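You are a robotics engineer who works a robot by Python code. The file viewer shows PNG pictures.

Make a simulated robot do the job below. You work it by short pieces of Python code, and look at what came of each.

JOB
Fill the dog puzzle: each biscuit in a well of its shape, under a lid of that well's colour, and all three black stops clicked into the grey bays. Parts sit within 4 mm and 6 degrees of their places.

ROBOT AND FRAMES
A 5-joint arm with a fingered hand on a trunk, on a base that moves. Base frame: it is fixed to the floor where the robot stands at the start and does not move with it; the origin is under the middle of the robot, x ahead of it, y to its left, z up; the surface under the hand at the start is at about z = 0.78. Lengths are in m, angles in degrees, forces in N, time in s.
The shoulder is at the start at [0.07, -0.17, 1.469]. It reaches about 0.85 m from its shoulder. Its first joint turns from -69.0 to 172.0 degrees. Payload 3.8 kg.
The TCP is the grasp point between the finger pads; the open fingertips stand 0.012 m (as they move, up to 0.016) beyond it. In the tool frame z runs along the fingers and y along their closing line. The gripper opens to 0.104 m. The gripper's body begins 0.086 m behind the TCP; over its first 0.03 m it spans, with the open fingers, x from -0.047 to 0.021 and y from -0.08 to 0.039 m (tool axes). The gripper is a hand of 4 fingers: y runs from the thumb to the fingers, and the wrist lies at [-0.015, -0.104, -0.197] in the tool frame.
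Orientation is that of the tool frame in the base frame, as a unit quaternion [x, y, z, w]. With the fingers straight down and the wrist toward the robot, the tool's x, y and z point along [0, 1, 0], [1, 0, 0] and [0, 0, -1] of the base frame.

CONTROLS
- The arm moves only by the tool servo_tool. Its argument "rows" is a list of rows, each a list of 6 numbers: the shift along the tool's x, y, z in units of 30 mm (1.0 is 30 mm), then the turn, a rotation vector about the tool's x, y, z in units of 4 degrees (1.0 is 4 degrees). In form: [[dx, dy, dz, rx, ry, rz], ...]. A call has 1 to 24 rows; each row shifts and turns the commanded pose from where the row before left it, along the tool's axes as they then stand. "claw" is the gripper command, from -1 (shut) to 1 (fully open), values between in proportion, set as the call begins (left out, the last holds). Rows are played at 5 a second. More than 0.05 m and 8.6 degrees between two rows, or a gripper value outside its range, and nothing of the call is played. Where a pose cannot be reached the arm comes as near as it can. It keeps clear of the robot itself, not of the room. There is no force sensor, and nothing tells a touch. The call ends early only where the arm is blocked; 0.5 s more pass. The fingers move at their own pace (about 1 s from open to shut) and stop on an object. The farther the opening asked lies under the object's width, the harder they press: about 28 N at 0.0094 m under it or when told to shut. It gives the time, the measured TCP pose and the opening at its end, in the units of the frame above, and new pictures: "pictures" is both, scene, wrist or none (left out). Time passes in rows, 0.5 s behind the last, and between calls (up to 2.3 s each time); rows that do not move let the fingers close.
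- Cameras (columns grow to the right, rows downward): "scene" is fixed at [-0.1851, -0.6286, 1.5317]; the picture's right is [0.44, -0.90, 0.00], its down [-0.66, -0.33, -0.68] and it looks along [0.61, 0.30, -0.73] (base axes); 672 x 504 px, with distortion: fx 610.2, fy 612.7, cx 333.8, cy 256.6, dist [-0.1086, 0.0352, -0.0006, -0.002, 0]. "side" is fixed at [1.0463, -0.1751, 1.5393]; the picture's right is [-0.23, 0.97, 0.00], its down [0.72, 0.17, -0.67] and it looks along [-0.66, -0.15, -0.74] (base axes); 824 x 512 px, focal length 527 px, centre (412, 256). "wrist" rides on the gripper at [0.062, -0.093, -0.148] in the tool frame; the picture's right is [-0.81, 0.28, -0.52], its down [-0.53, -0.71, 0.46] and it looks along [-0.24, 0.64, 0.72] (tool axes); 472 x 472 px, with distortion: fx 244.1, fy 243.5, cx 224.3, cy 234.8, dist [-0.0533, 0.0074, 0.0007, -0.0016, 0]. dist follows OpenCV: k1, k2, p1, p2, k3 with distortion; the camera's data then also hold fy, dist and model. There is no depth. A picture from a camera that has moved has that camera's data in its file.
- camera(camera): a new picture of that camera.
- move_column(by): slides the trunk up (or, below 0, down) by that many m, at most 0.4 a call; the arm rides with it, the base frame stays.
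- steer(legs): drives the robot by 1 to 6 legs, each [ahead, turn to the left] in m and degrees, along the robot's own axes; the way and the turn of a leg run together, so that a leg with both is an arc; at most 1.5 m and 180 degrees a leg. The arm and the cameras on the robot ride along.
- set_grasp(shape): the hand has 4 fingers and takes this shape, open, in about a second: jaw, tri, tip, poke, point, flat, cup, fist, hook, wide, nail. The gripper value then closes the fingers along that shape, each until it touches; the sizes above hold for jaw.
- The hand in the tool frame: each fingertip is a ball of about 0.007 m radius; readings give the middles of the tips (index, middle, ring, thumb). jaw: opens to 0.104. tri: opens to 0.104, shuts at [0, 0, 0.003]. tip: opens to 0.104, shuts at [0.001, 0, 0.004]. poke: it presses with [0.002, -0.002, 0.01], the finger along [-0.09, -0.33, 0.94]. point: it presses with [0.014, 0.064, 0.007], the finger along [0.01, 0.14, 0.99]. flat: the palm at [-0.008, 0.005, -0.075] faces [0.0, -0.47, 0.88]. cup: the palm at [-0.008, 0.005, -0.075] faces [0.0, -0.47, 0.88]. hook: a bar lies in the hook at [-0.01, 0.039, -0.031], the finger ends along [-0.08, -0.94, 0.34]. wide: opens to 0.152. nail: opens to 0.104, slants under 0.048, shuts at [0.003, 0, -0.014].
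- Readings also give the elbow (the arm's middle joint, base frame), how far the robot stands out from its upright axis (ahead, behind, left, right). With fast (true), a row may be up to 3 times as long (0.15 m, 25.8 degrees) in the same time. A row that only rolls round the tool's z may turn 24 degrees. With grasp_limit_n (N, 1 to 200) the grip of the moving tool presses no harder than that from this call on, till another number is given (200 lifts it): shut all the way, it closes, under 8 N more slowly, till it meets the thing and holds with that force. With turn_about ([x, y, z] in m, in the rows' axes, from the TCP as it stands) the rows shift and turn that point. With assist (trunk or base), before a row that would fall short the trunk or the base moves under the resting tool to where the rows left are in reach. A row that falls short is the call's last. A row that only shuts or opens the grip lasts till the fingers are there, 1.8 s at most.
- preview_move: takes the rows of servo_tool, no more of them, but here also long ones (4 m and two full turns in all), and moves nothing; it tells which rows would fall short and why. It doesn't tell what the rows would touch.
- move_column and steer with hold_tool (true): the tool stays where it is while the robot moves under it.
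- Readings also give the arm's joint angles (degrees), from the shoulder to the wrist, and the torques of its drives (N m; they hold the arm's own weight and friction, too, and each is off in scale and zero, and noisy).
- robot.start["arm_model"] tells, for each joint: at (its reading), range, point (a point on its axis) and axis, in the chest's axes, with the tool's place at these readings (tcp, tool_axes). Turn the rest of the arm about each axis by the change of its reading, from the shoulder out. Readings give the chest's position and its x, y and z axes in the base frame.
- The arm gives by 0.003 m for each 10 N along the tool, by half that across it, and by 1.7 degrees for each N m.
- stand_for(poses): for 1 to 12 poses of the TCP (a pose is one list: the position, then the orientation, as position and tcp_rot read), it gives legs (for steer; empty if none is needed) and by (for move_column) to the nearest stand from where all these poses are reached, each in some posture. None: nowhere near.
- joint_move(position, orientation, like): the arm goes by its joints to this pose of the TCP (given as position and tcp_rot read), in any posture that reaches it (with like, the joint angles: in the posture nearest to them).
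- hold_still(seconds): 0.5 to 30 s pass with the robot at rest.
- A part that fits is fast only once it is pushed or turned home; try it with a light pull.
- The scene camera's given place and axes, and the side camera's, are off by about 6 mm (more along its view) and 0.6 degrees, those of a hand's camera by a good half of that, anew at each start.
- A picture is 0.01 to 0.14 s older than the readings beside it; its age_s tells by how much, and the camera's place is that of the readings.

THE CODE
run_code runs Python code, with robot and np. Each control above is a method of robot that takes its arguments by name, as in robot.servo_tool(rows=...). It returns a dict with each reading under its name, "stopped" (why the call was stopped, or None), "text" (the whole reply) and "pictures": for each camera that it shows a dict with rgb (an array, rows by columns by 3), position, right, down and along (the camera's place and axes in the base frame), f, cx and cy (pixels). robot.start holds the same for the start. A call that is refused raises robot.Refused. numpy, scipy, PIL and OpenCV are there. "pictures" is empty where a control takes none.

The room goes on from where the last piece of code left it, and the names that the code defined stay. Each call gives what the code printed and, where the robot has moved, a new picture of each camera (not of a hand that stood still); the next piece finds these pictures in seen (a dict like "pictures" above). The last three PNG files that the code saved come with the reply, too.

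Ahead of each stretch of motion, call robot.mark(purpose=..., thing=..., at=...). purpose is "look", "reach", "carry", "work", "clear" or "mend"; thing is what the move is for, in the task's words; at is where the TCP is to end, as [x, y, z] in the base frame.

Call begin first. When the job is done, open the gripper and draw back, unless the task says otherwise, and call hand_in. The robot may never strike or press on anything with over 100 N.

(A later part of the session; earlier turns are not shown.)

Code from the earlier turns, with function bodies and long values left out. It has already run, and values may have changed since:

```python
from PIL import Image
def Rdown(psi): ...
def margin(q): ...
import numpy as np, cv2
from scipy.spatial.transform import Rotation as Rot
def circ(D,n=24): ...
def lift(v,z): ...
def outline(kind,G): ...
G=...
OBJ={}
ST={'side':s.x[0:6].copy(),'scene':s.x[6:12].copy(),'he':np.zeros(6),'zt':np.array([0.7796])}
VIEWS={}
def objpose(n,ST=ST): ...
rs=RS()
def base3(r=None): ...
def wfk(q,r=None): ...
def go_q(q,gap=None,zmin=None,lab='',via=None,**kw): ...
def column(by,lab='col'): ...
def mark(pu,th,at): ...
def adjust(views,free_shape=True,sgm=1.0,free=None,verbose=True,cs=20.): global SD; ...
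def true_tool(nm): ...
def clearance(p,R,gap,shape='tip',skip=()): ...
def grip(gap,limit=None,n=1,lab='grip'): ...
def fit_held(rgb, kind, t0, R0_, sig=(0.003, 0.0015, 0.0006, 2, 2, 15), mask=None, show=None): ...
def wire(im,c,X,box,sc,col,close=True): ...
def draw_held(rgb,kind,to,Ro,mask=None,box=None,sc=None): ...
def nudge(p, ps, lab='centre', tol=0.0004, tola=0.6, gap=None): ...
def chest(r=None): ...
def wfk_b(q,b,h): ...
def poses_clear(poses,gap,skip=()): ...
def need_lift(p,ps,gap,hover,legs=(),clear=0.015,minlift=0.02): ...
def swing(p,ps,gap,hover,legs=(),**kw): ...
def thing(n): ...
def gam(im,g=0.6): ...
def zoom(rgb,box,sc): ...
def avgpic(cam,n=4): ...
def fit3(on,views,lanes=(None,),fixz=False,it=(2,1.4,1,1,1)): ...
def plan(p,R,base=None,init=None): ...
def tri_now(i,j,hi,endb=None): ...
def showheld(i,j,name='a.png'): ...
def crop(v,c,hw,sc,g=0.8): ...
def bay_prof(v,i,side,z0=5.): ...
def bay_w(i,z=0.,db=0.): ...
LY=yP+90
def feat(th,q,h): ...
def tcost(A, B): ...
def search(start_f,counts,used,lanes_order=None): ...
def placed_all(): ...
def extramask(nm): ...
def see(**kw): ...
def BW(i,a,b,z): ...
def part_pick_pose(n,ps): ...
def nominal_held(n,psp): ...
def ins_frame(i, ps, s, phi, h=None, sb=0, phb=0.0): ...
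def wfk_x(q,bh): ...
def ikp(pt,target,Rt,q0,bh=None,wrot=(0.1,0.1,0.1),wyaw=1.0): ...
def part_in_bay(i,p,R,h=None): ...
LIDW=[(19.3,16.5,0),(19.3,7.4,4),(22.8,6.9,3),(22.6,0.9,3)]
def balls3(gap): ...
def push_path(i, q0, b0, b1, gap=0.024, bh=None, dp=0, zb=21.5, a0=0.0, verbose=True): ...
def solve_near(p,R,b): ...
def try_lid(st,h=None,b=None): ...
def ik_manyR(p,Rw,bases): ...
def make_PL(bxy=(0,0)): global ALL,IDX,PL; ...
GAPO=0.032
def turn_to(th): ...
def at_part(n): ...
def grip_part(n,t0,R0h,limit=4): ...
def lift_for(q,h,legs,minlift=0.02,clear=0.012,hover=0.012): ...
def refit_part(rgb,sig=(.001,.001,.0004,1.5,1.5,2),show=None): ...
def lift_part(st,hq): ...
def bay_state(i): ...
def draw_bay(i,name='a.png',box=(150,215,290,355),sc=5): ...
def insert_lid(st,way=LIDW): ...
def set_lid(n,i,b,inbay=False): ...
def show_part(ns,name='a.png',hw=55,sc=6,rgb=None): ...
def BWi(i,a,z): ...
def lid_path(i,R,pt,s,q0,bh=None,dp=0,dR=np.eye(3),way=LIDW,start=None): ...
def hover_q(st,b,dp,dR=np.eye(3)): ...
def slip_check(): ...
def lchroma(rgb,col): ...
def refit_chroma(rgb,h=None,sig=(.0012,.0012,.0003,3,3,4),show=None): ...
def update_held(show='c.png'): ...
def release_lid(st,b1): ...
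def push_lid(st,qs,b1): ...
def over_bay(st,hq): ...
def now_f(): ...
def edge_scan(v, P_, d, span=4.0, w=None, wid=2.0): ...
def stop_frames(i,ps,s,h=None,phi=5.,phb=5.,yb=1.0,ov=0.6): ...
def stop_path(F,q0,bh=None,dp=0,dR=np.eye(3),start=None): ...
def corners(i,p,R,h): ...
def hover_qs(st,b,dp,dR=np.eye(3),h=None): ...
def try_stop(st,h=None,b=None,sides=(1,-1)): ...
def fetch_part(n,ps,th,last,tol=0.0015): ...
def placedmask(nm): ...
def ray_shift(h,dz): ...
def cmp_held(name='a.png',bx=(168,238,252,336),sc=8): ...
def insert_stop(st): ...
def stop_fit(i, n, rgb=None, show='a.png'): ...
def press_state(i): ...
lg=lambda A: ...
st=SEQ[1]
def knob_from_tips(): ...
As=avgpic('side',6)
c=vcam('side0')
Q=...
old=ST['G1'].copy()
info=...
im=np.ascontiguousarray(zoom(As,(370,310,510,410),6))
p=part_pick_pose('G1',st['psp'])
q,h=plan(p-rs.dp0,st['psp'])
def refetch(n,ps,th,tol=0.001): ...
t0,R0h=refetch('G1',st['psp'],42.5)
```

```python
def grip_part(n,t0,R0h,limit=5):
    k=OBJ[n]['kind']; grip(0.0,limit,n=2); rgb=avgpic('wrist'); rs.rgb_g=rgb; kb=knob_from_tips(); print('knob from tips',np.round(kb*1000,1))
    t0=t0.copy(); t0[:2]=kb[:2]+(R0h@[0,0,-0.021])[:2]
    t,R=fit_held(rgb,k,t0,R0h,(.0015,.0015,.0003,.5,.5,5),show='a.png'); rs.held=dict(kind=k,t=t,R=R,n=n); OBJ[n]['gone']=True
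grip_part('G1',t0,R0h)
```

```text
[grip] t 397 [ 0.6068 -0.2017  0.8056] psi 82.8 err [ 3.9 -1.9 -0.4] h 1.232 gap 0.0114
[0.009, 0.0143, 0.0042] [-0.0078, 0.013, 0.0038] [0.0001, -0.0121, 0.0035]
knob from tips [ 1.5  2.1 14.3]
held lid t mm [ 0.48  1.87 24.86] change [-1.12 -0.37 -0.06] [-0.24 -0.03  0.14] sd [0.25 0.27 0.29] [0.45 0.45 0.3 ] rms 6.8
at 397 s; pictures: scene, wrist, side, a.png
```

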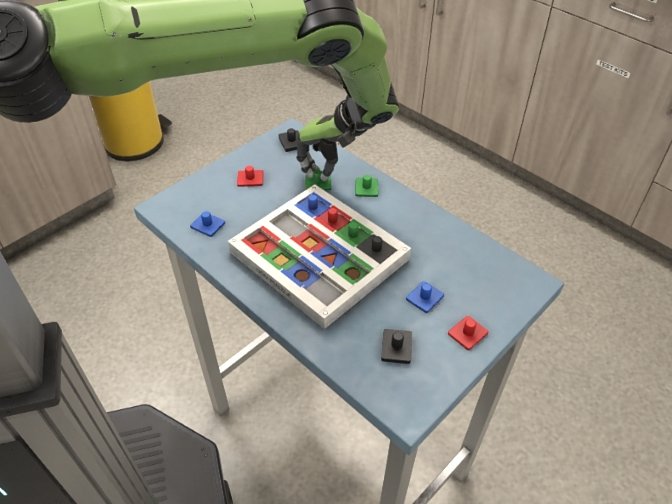

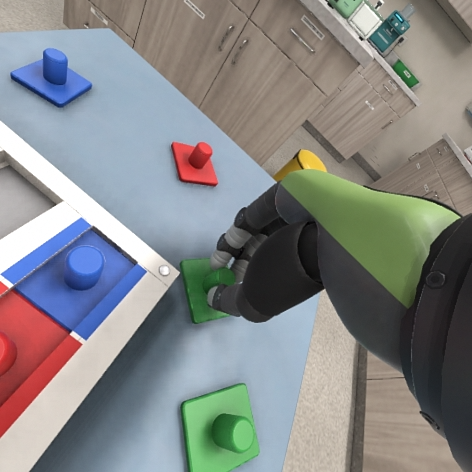

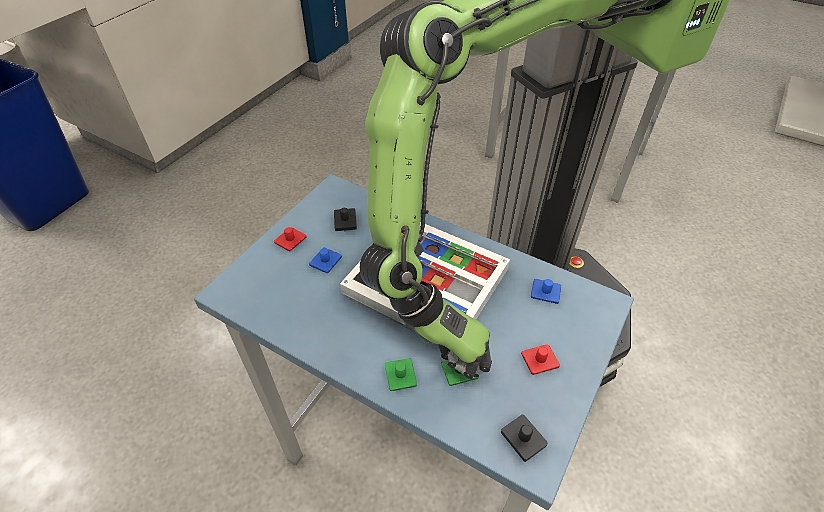

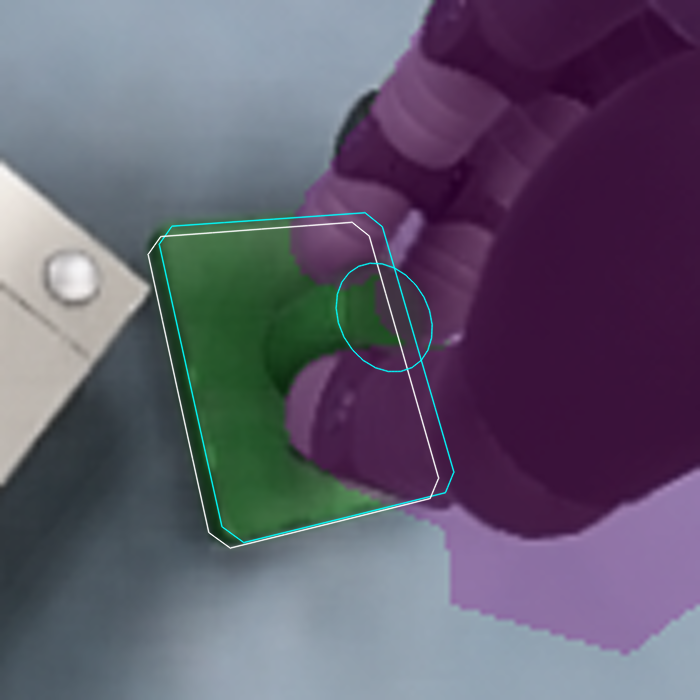

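```python
ok=lift_part(st,hover_q); print(ok,rs.r['fingertips'])
if ok: over_bay(st,hover_q); print(rs.r['fingertips'])
```

```text
[col] t 399 [ 0.605  -0.2023  0.9723] psi 82.8 err [ 2.1 -2.5 -0.7] h 1.399 gap 0.0114
held lid t mm [ 1.63  0.96 24.87] change [-0.05  0.09  0.01] [2.75 3.32 0.6 ] sd [0.26 0.22 0.3 ] [0.47 0.69 0.17] rms 6.3
True [[0.0077, 0.0147, 0.0036], [-0.0084, 0.0122, 0.0036], [-0.0254, -0.0052, -0.0617], [0.0003, -0.0127, 0.0029]]
Traceback (most recent call last):
  File "code261", line 2, in <module>
    if ok: over_bay(st,hover_q); print(rs.r['fingertips'])
           ~~~~~~~~^^^^^^^^^^^^
  File "code226", line 4, in over_bay
    q,h=hq(st,base3(),rs.dp0); qs=jpath(rs.q,q); c=poses_clear([wfk(x) for x in dense(qs)],rs.r['finger_gap']); assert c[0]>0.007,c
                                                                                                                       ^^^^^^^^^^
AssertionError: (np.float64(0.0010153600741012244), 'P')
at 399 s; pictures: scene, wrist, side, b.png
```

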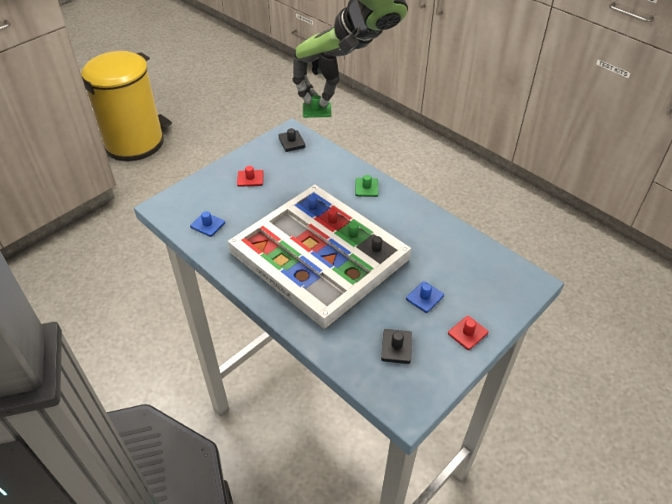

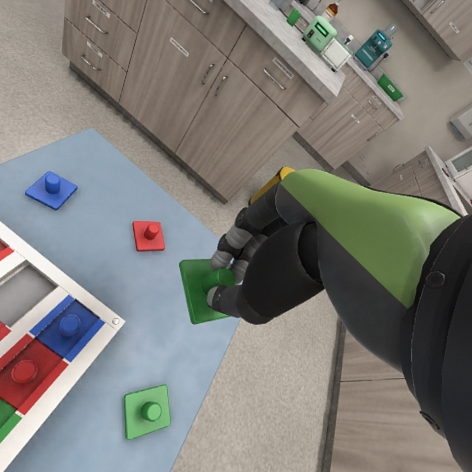

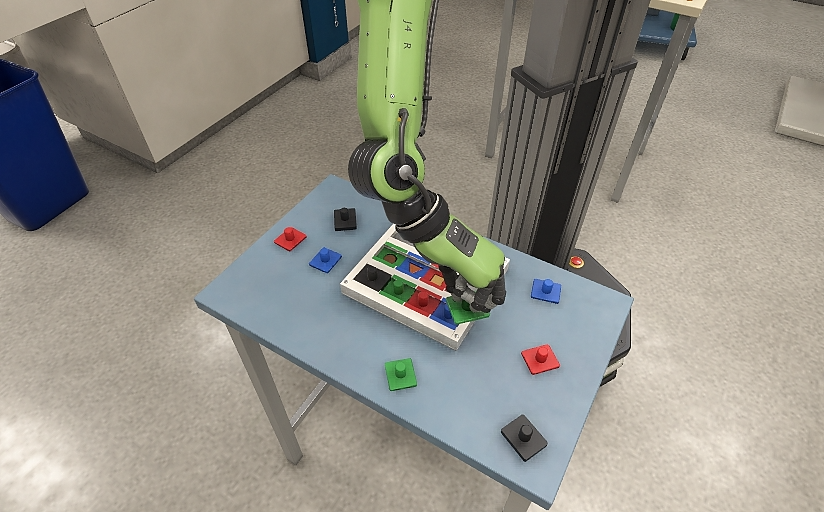

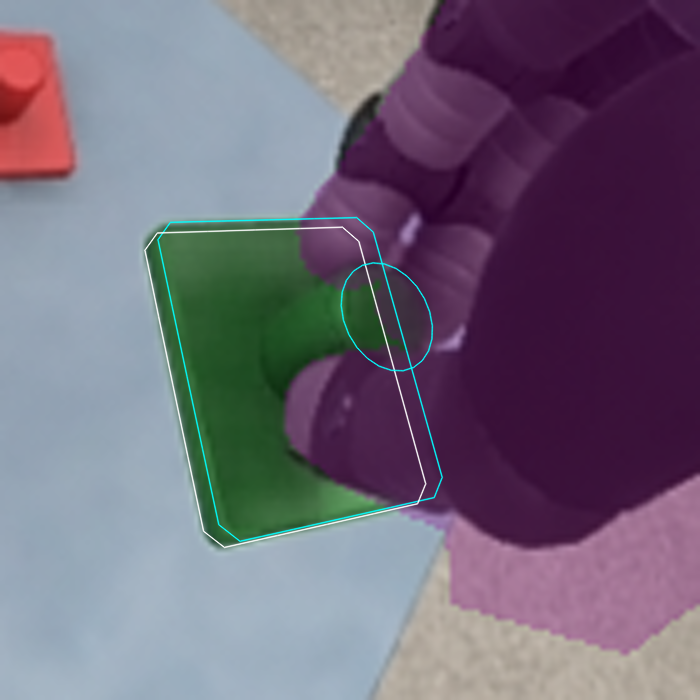

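```python
h=rs.held; A=avgpic('wrist',6)
for it in range(2):
    h['t'],h['R']=refit_part(A,sig=(.0012,.0012,.0003,3,3,4))
t_,R_=refit_chroma(A,show='c.png'); print(h, 'tilt',np.degrees(np.arccos(-h['R'][2,2])),np.degrees(np.arccos(-R_[2,2])))
Image.fromarray(np.hstack([gam(draw_held(x,'lid',h['t'],h['R'],box=(165,240,250,335),sc=8),0.6) for x in (rs.rgb_g,A)])).save('b.png')
for ps in (30,35,40,45): print(ps); try_lid(dict(st,ps=ps),rs.held,base3())
```

```text
held lid t mm [ 2.03  0.68 24.94] change [-0.35  0.17  0.12] [ 1.24  2.04 -0.16] sd [0.25 0.21 0.25] [0.47 0.69 0.15] rms 6.3
held lid t mm [ 2.06  0.68 25.04] change [-0.09  0.05  0.11] [ 0.14  0.31 -0.04] sd [0.25 0.21 0.25] [0.48 0.69 0.15] rms 6.3
held lid t mm [ 1.37  1.   25.08] change [-0.22  0.4  -0.  ] [ 0.25 -1.27  0.5 ] sd [0.23 0.22 0.26] [0.43 0.55 0.15] rms 7.7
{'kind': 'lid', 't': array([0.0021, 0.0007, 0.025 ]), 'R': array([[ 0.5957,  0.7964, -0.104 ],
       [ 0.8031, -0.592 ,  0.0668],
       [-0.0084, -0.1234, -0.9923]]), 'n': 'G1'} tilt 7.1027025692727115 6.23282460865355
30
side 1 h 1.417 margin 12.4 [[-0.9, 9.4, -0.1], [-0.0, 8.0, -0.0], [0.1, 7.7, 0.0], [0.5, 6.9, 0.0]]
push with index ball z 21.5..21.5, over top >3.3, others >1.1, lean <2.1, margin 12.6, xy err 0.10
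side -1 h 1.580 margin 11.8 [[0.4, -7.0, -0.0], [-0.3, -8.3, 0.0], [-0.0, -8.1, 0.0], [-1.8, -8.7, 0.1]]
push with index ball z 21.6..21.7, over top >3.7, others >0.7, lean <23.3, margin 17.9, xy err 0.14
35
side 1 h 1.417 margin 12.4 [[-0.9, 9.4, -0.1], [-0.0, 8.0, -0.0], [0.1, 7.7, 0.0], [0.5, 6.9, 0.0]]
push with index ball z 21.5..21.5, over top >3.3, others >1.1, lean <2.1, margin 12.6, xy err 0.10
side -1 h 1.580 margin 11.8 [[0.4, -7.0, -0.0], [-0.3, -8.3, 0.0], [-0.0, -8.1, 0.0], [-1.8, -8.7, 0.1]]
push with index ball z 21.6..21.7, over top >3.7, others >0.7, lean <23.3, margin 17.9, xy err 0.14
40
side 1 h 1.417 margin 12.4 [[-0.9, 9.4, -0.1], [-0.0, 8.0, -0.0], [0.1, 7.7, 0.0], [0.5, 6.9, 0.0]]
push with index ball z 21.5..21.5, over top >3.3, others >1.1, lean <2.1, margin 12.6, xy err 0.10
side -1 h 1.580 margin 11.8 [[0.4, -7.0, -0.0], [-0.3, -8.3, 0.0], [-0.0, -8.1, 0.0], [-1.8, -8.7, 0.1]]
push with index ball z 21.6..21.7, over top >3.7, others >0.7, lean <23.3, margin 17.9, xy err 0.14
45
side 1 h 1.417 margin 12.4 [[-0.9, 9.4, -0.1], [-0.0, 8.0, -0.0], [0.1, 7.7, 0.0], [0.5, 6.9, 0.0]]
push with index ball z 21.5..21.5, over top >3.3, others >1.1, lean <2.1, margin 12.6, xy err 0.10
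side -1 h 1.580 margin 11.8 [[0.4, -7.0, -0.0], [-0.3, -8.3, 0.0], [-0.0, -8.1, 0.0], [-1.8, -8.7, 0.1]]
push with index ball z 21.6..21.7, over top >3.7, others >0.7, lean <23.3, margin 17.9, xy err 0.14
at 399 s; pictures: c.png, b.png
```

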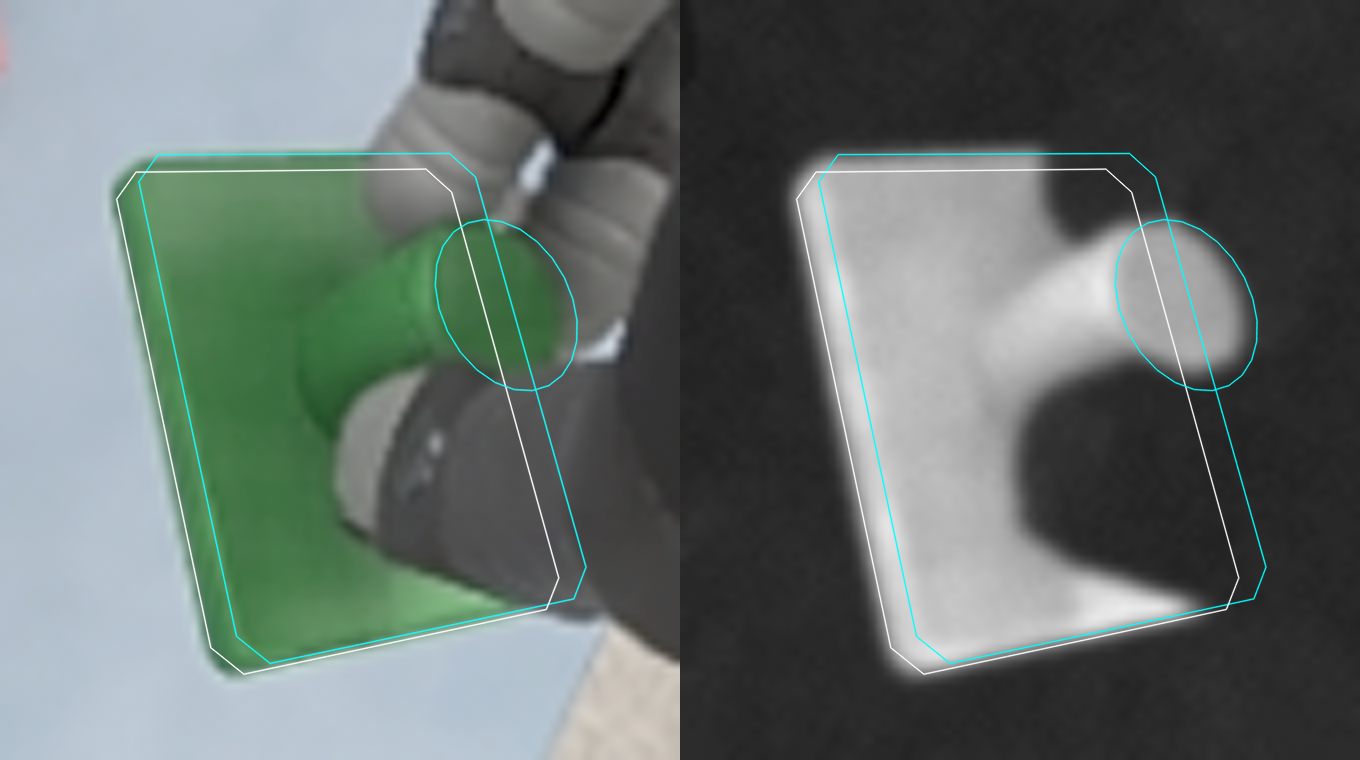

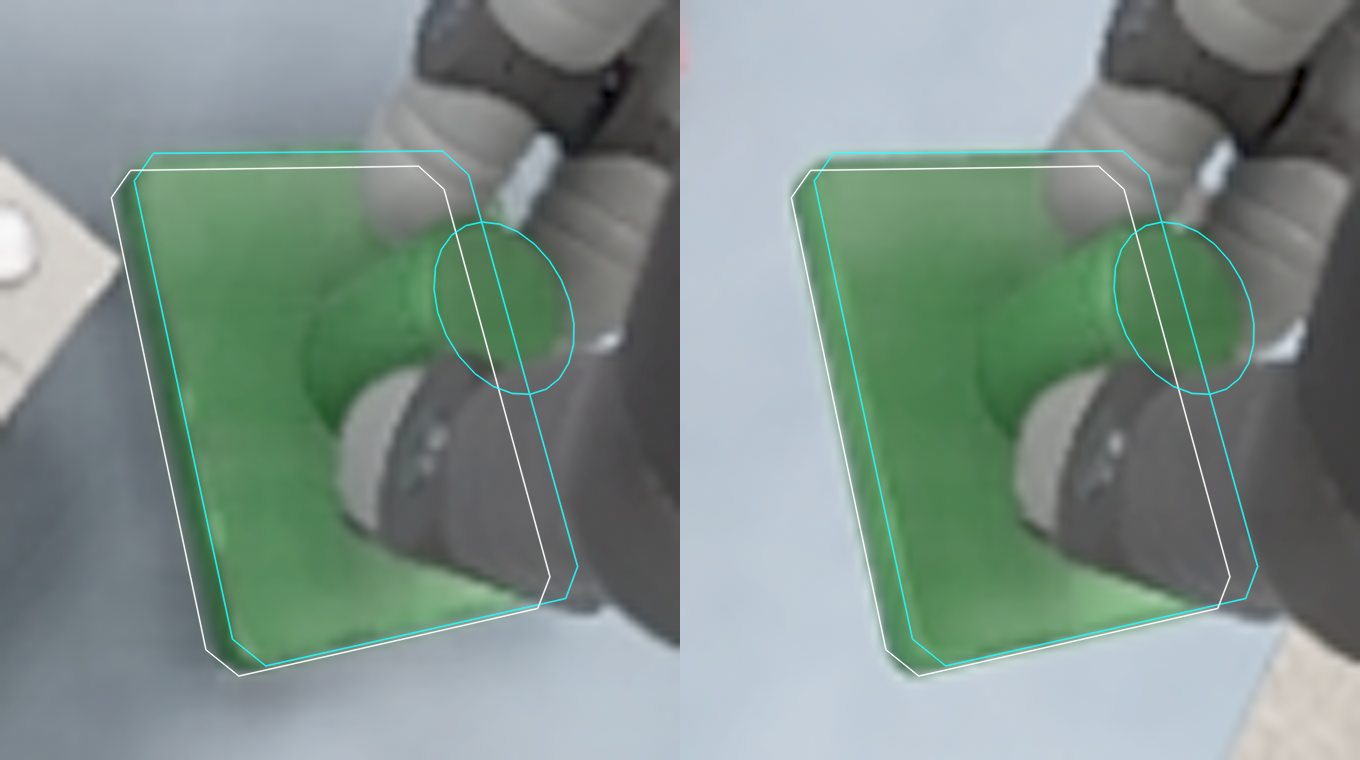

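```python
rs.rgb_l=A; h=rs.held; h['t']=(h['t']+t_)/2; h['R']=Rot.from_matrix([h['R'],R_]).mean().as_matrix(); h.pop('ref',None)
q,hh=hover_q(st,base3(),rs.dp0); dh=lift_for(q,hh,[],minlift=0.0); print(dh); column(dh)
over_bay(st,hover_q); print(rs.r['fingertips'])
```

```text
0.02909192628622881
[col] t 400 [ 0.6065 -0.2019  1.001 ] psi 82.8 err [ 3.6 -2.1 -1. ] h 1.428 gap 0.0095
[swing] t 403 [ 0.4589 -0.2179  0.8554] psi 36.0 err [ 3.1 -1.  -0.4] h 1.428 gap 0.0095
  w177 K1:6 R1:6 B1:7 P0:8 P1:9 | true [ 0.4584 -0.2192  0.8554] psi 35.80 -cmd [ 2.6 -2.4 -0.4] [ 0.37 -0.05 -0.05]
off [-0.1  0.6 -0.9] trunk off nominal 0.7
[col] t 404 [ 0.4587 -0.2177  0.8455] psi 36.1 err [ 2.9 -0.8  0.7] h 1.417 gap 0.0094
  w178 K1:6 R1:6 B1:7 P0:7 P1:9 | true [ 0.4589 -0.2192  0.8448] psi 35.90 -cmd [ 3.1 -2.3 -0. ] [0.35 0.07 0.05]
held lid t mm [ 1.28  1.03 25.08] change [-0.03  0.23 -0.01] [ 0.11 -1.08  0.32] sd [0.22 0.21 0.15] [0.44 0.52 0.15] rms 7.8
held lid t mm [ 1.18  2.43 24.98] change [ 0.13 -0.44  0.06] [-5.15 -0.87 -2.64] sd [0.23 0.23 0.14] [0.51 0.57 0.15] rms 8.3
moved in grip [-0.1  1.4 -0.1] [-5.15 -0.87 -2.64]
part in bay (across, along, up) [-1.2   2.84 20.49] rot [2.97 5.84 2.8 ]
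[[0.0087, 0.0142, 0.0038], [-0.0079, 0.0128, 0.0045], [-0.0252, -0.0055, -0.0647], [0.0002, -0.0133, 0.0028]]
at 404 s; pictures: scene, wrist, side, c.png, a.png
```

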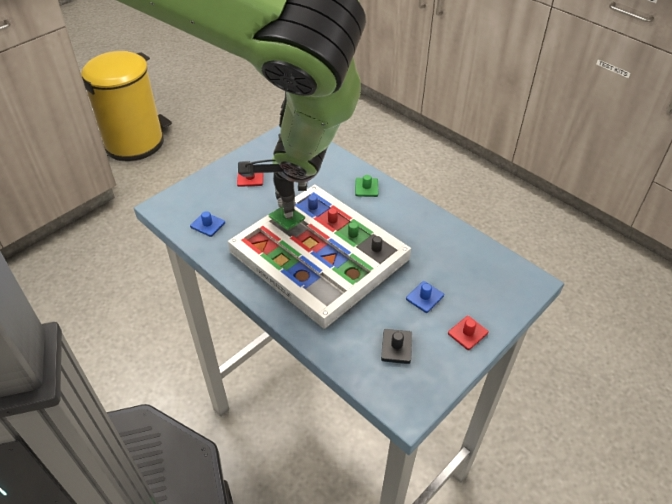

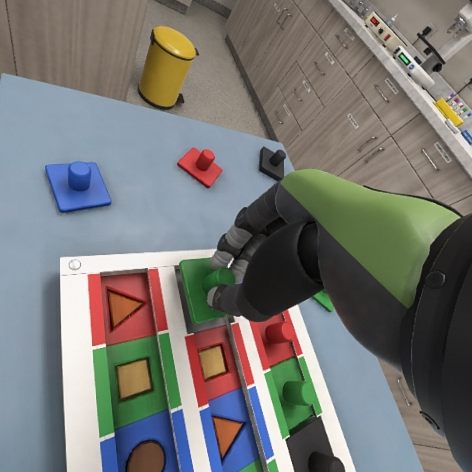

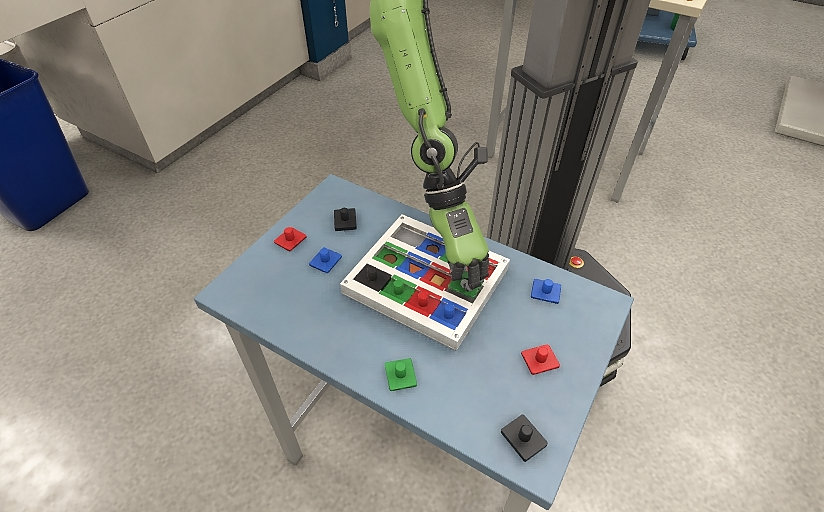

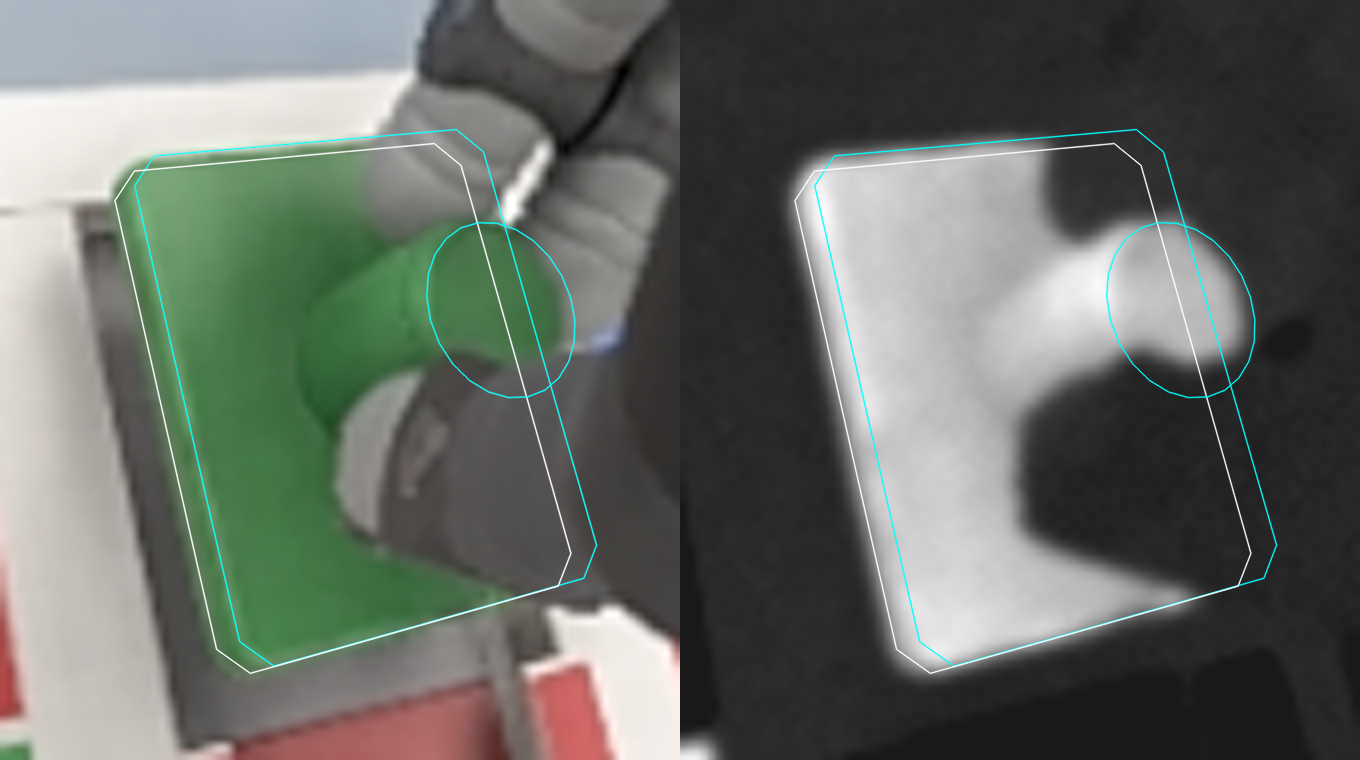

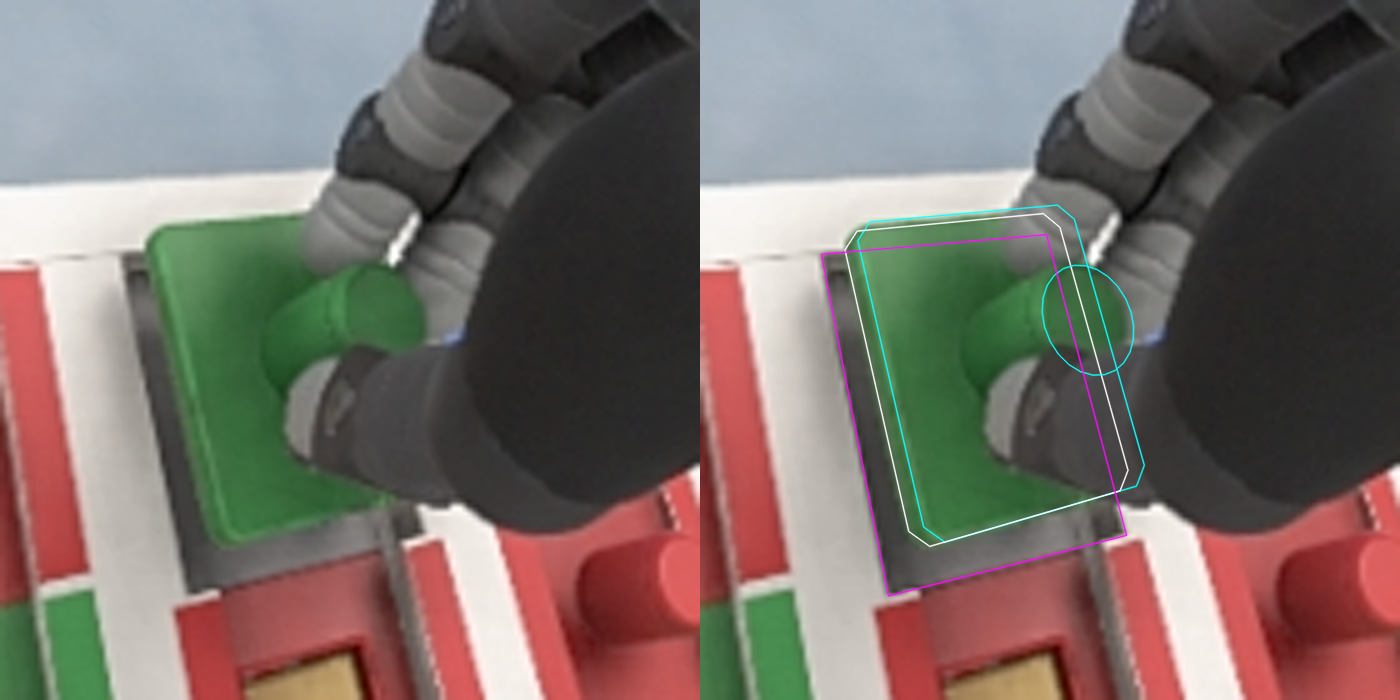

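```python
A=avgpic('wrist',6); h=rs.held; print(h['t']*1000,np.degrees(np.arccos(-h['R'][2,2])))
t_,R_=refit_part(A,sig=(.0012,.0012,.0003,3,3,4),show='b.png')
def dry_lid(st,way=LIDW):
    i,s=st['lane'],st['s']; R,pt=ins_frame(i,st['ps'],s,8.); pT,RT=true_tool(rs.view)
    qs=lid_path(i,R,pt,s,rs.q.copy(),None,rs.dp,rs.dR,way,start=pT+RT@pt)
    for k in (0,1,2,4,7,len(qs)-1): p_,R_=wfk(qs[k]); print(k,[np.round(x,1).tolist() for x in part_in_bay(i,p_+rs.dp,rs.dR@R_)],np.round(corners(i,p_+rs.dp,rs.dR@R_,rs.held),1).tolist())
    print('margin %.1f'%min(margin(q) for q in qs)); q,hh=hover_q(st,base3(),rs.dp,rs.dR); print('best trunk %.3f now %.3f'%(hh,chest()[0][2]))
dry_lid(st); print(LIDW)
```

```text
[ 1.6125  2.238  24.9577] 4.5268406989388295
held lid t mm [ 3.29  0.54 25.19] change [ 1.85 -1.29  0.18] [ 1.09 -0.53 -0.34] sd [0.24 0.27 0.27] [0.68 0.77 0.25] rms 9.2
0 [[-1.2, 2.8, 20.5], [3.0, 5.8, 2.8]] [[19.1, 31.2, 19.8], [21.6, -23.2, 16.8], [-24.0, 28.9, 24.2], [-21.5, -25.5, 21.2]]
1 [[-1.6, 3.3, 17.5], [1.7, 5.3, 0.1]] [[20.0, 30.6, 16.4], [20.0, -23.9, 14.7], [-23.2, 30.5, 20.3], [-23.2, -24.1, 18.7]]
2 [[-1.9, 2.5, 14.7], [1.8, 5.0, 0.1]] [[19.7, 29.8, 13.7], [19.7, -24.7, 11.9], [-23.6, 29.7, 17.4], [-23.5, -24.8, 15.7]]
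4 [[-2.5, 0.9, 9.0], [2.0, 4.4, 0.1]] [[19.1, 28.2, 8.3], [19.1, -26.3, 6.4], [-24.2, 28.1, 11.6], [-24.2, -26.4, 9.7]]
7 [[1.0, 0.9, 8.4], [2.1, 4.1, 0.1]] [[22.6, 28.2, 7.9], [22.6, -26.3, 5.8], [-20.7, 28.1, 11.0], [-20.7, -26.4, 8.9]]
10 [[0.7, 0.9, 2.1], [2.3, 3.3, 0.1]] [[22.4, 28.2, 2.0], [22.4, -26.3, -0.2], [-20.9, 28.1, 4.5], [-20.9, -26.4, 2.2]]
margin 12.2
best trunk 1.392 now 1.417
[(19.3, 16.5, 0), (19.3, 7.4, 4), (22.8, 6.9, 3), (22.6, 0.9, 3)]
at 404 s; pictures: b.png
```

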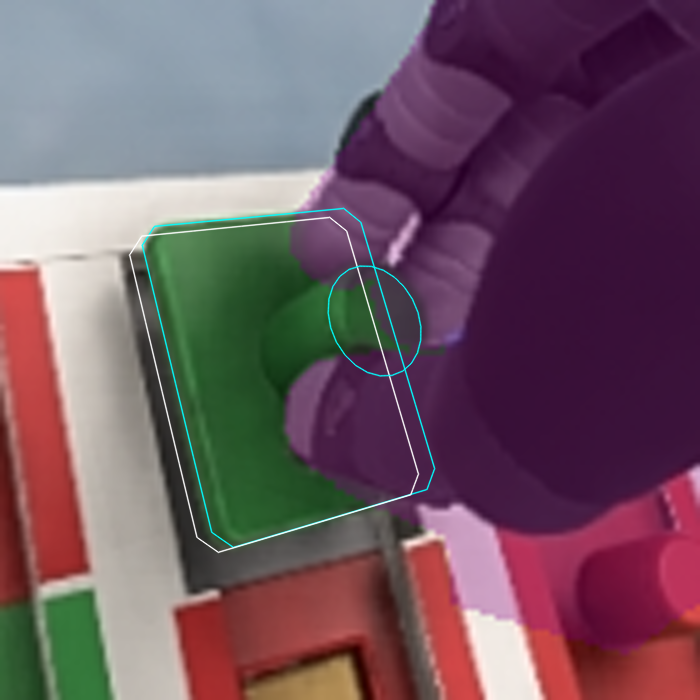

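```python
def rehover(st,hq):
    q,h=hq(st,base3(),rs.dp,rs.dR); by=(wfk_b(q,base3(),h)[0]-wfk(q)[0])[2]; print('trunk by %.1f'%(by*1000))
    if by>0.002: column(by); go_q(q,lab='tilt')
    else:
        go_q(q,lab='tilt')
        if by<-0.002: column(by)
    see()
    if rs.held['kind']=='lid': update_held()
    bay_state(st['lane']); draw_bay(st['lane'])
rehover(st,hover_q); dry_lid(st); print(rs.r['fingertips'])
```

```text
trunk by -24.9
[tilt] t 405 [ 0.4586 -0.218   0.8702] psi 33.6 err [ 2.3 -1.2  0.9] h 1.417 gap 0.0094
[col] t 406 [ 0.4594 -0.2189  0.8444] psi 33.0 err [ 3.1 -2.1  0.1] h 1.392 gap 0.0094
  w179 K1:6 R1:6 B1:7 P0:7 P1:9 | true [ 0.4593 -0.2197  0.8442] psi 33.12 -cmd [ 3.  -2.9 -0. ] [ 0.29 -0.13 -0.15]
held lid t mm [ 1.16  2.1  24.95] change [ 0.25 -0.66  0.01] [-4.82 -1.21 -2.18] sd [0.23 0.23 0.14] [0.5  0.54 0.16] rms 8.3
moved in grip [-0.12  1.07 -0.13] [-4.82 -1.21 -2.18]
part in bay (across, along, up) [-2.31  0.18 19.98] rot [-1.97  9.17 -0.76]
0 [[-2.3, 0.2, 20.0], [-2.0, 9.2, -0.8]] [[19.4, 27.1, 15.6], [18.8, -27.4, 17.5], [-23.4, 27.8, 22.5], [-24.0, -26.7, 24.4]]
1 [[-2.3, 0.2, 17.7], [-1.1, 9.1, -0.1]] [[19.1, 27.5, 13.7], [19.2, -27.1, 14.8], [-23.7, 27.6, 20.6], [-23.7, -27.0, 21.7]]
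2 [[-2.3, 0.5, 15.3], [-0.7, 8.7, -0.0]] [[19.2, 27.7, 11.7], [19.2, -26.8, 12.3], [-23.7, 27.8, 18.3], [-23.7, -26.8, 18.9]]
4 [[-2.3, 0.9, 10.4], [0.0, 7.9, 0.0]] [[19.2, 28.2, 7.5], [19.2, -26.4, 7.4], [-23.8, 28.2, 13.5], [-23.8, -26.4, 13.4]]
7 [[1.2, 0.9, 9.8], [0.3, 7.6, 0.0]] [[22.7, 28.2, 7.1], [22.7, -26.4, 6.8], [-20.3, 28.1, 12.8], [-20.3, -26.4, 12.6]]
10 [[1.0, 0.9, 3.5], [1.0, 6.7, 0.1]] [[22.5, 28.2, 1.4], [22.5, -26.4, 0.5], [-20.6, 28.1, 6.4], [-20.6, -26.5, 5.5]]
margin 5.9
best trunk 1.391 now 1.392
[[0.0087, 0.0142, 0.0038], [-0.0079, 0.0128, 0.0045], [-0.0252, -0.0055, -0.0647], [0.0002, -0.0133, 0.0028]]
at 407 s; pictures: scene, wrist, side, c.png, a.png
```

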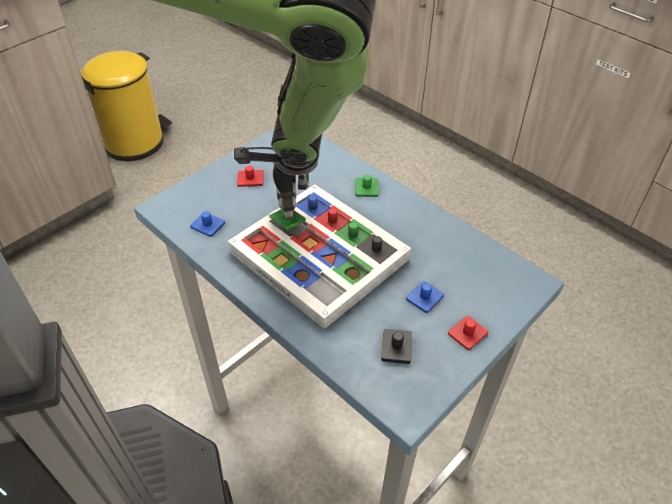

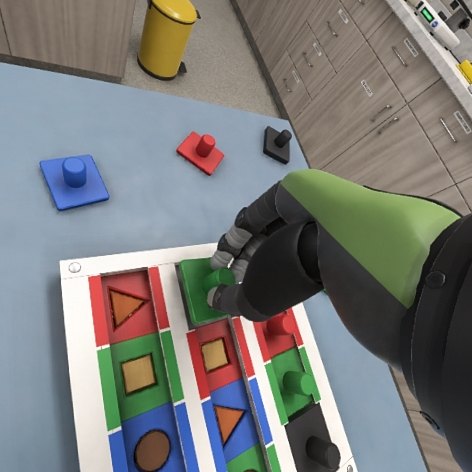

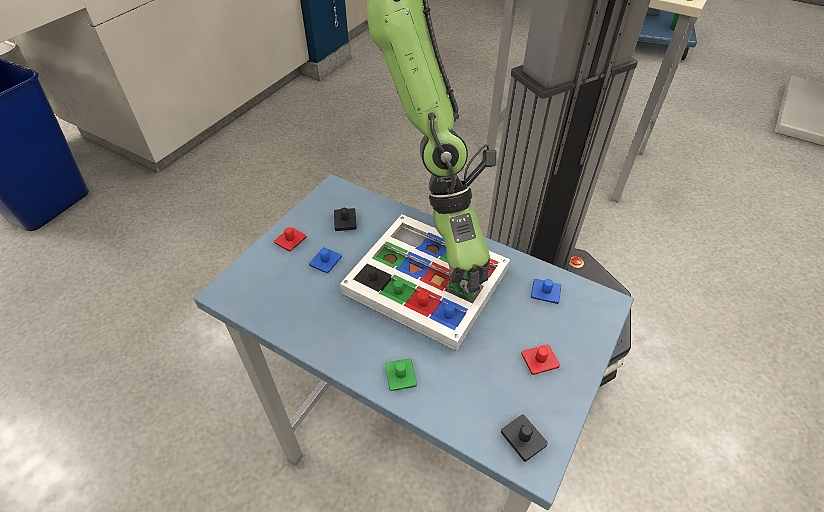

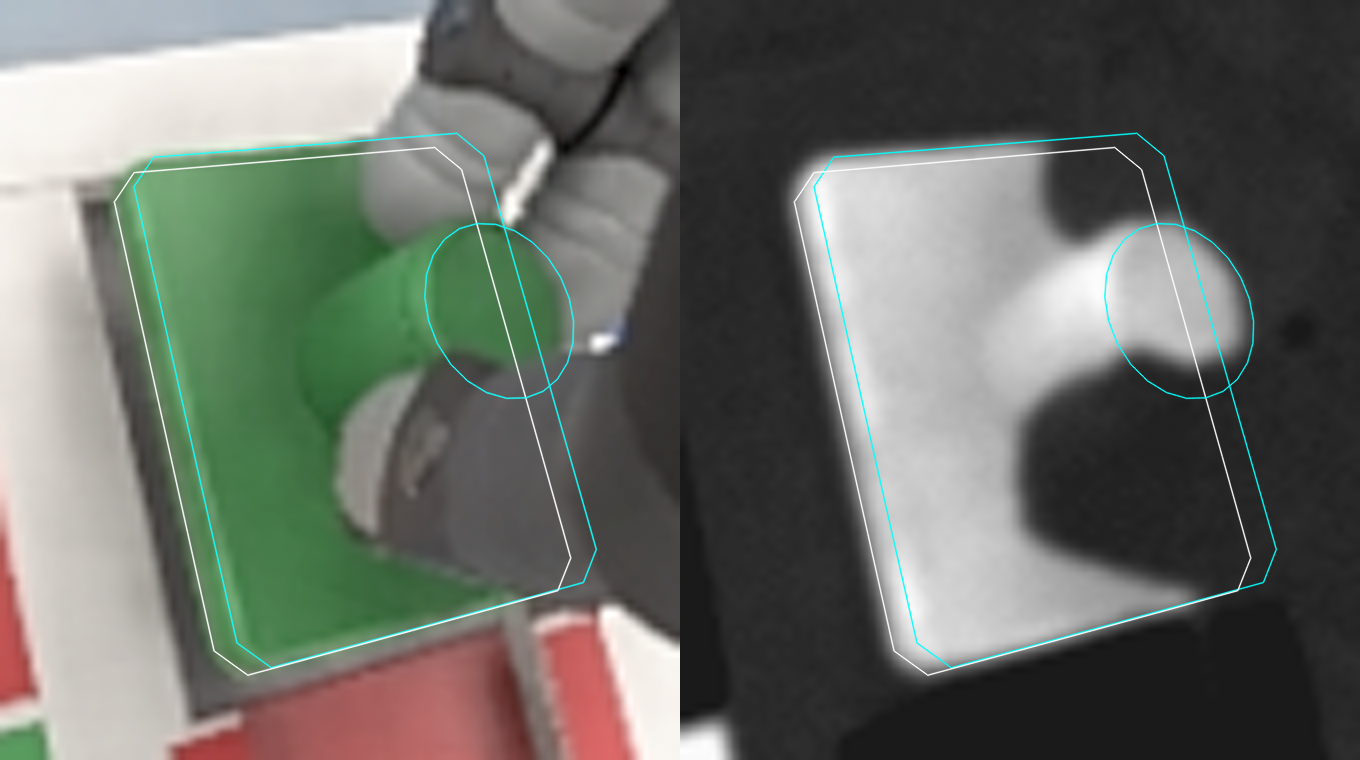

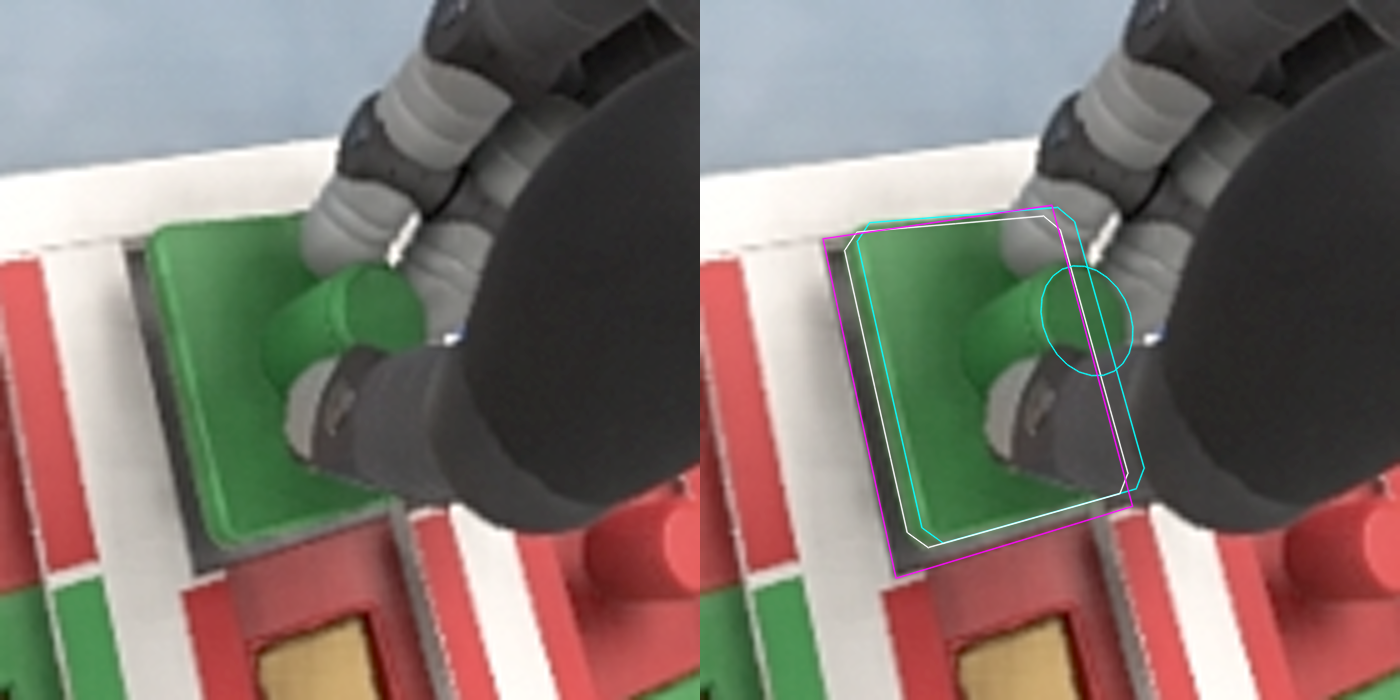

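```python
insert_lid(st)
```

```text
[[-2.3, 0.9, 10.4], [0.0, 7.9, 0.0]] [[1.2, 0.9, 9.8], [0.3, 7.6, 0.0]] [[1.0, 0.9, 3.5], [1.0, 6.7, 0.1]] margin 5.9
[insert] t 409 [ 0.461  -0.2197  0.8275] psi 33.8 err [ 2.9 -1.7 -0.3] h 1.392 gap 0.0114
  w180 K1:6 R1:6 B1:7 P0:7 P1:8 | true [ 0.4612 -0.2204  0.8282] psi 33.81 -cmd [ 3.1 -2.4  0.4] [ 0.17 -0.11 -0.06]
part in bay (across, along, up) [0.85 1.34 3.87] rot [0.83 6.65 0.14]
[[0.0087, 0.0142, 0.0038], [-0.0094, 0.0119, 0.0046], [-0.025, -0.0059, -0.0624], [0.0002, -0.0133, 0.0028]] [-2.53, 5.4, 0.59, 1.21, 0.08, 0.39, 0.01]
at 409 s; pictures: scene, wrist, side, a.png
```

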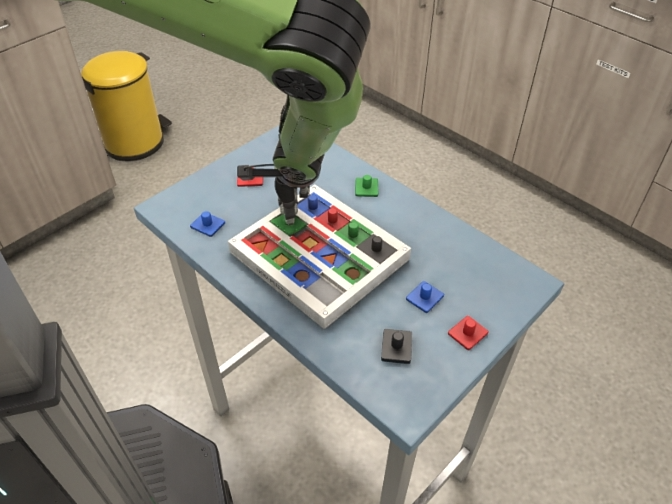

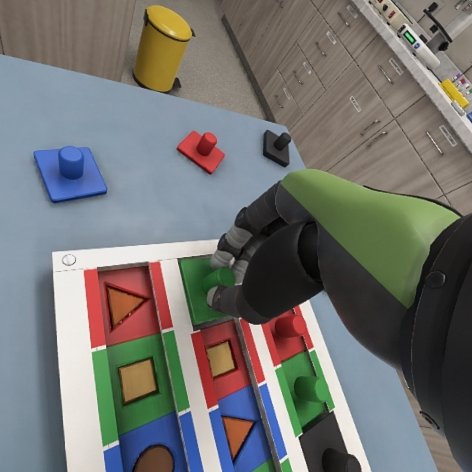

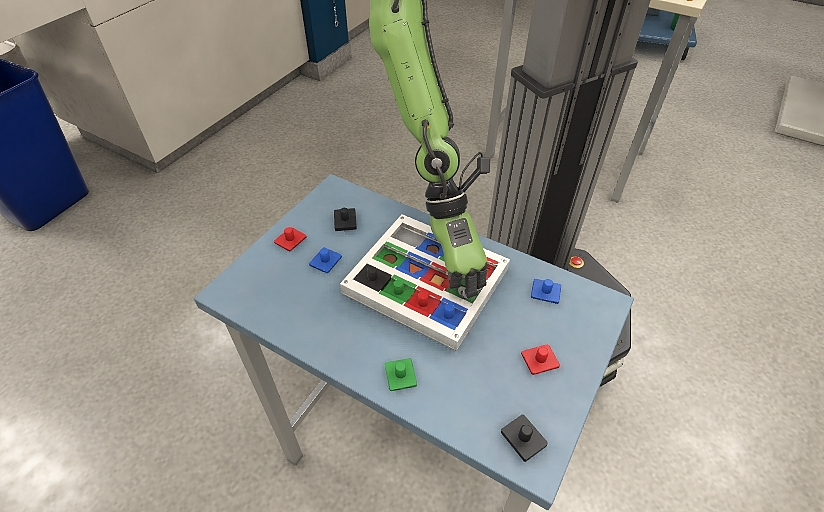

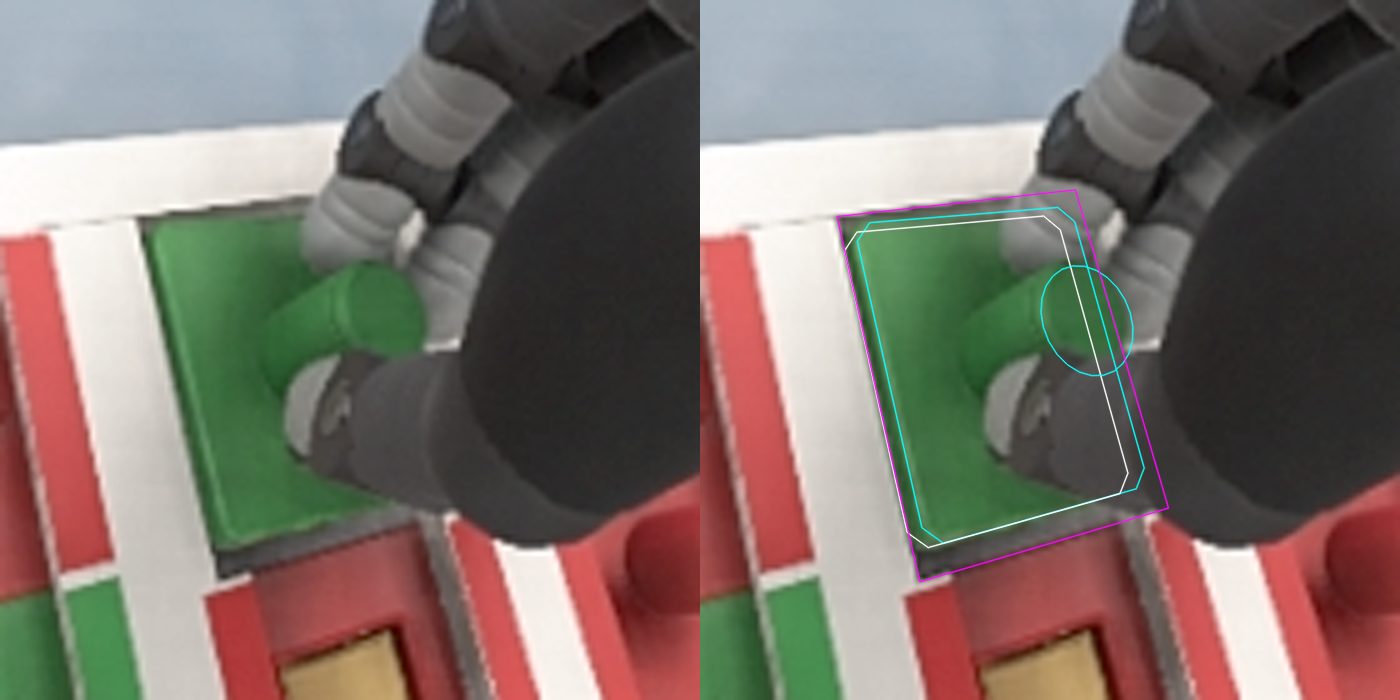

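```python
qsP=release_lid(st,54)
```

```text
push with index ball z 21.4..21.6, over top >2.5, others >1.0, lean <6.4, margin 5.5, xy err 0.12
[release] t 410 [ 0.4542 -0.2209  0.8253] psi 38.3 err [ 2.5 -1.6 -0.1] h 1.392 gap 0.0216
  w181 K1:7 R1:6 B1:7 P0:7 P1:8 | true [ 0.4545 -0.2218  0.8255] psi 38.27 -cmd [ 2.8 -2.5  0.1] [-0.   -0.2   0.18]
at 410 s; pictures: scene, wrist, side, a.png
```

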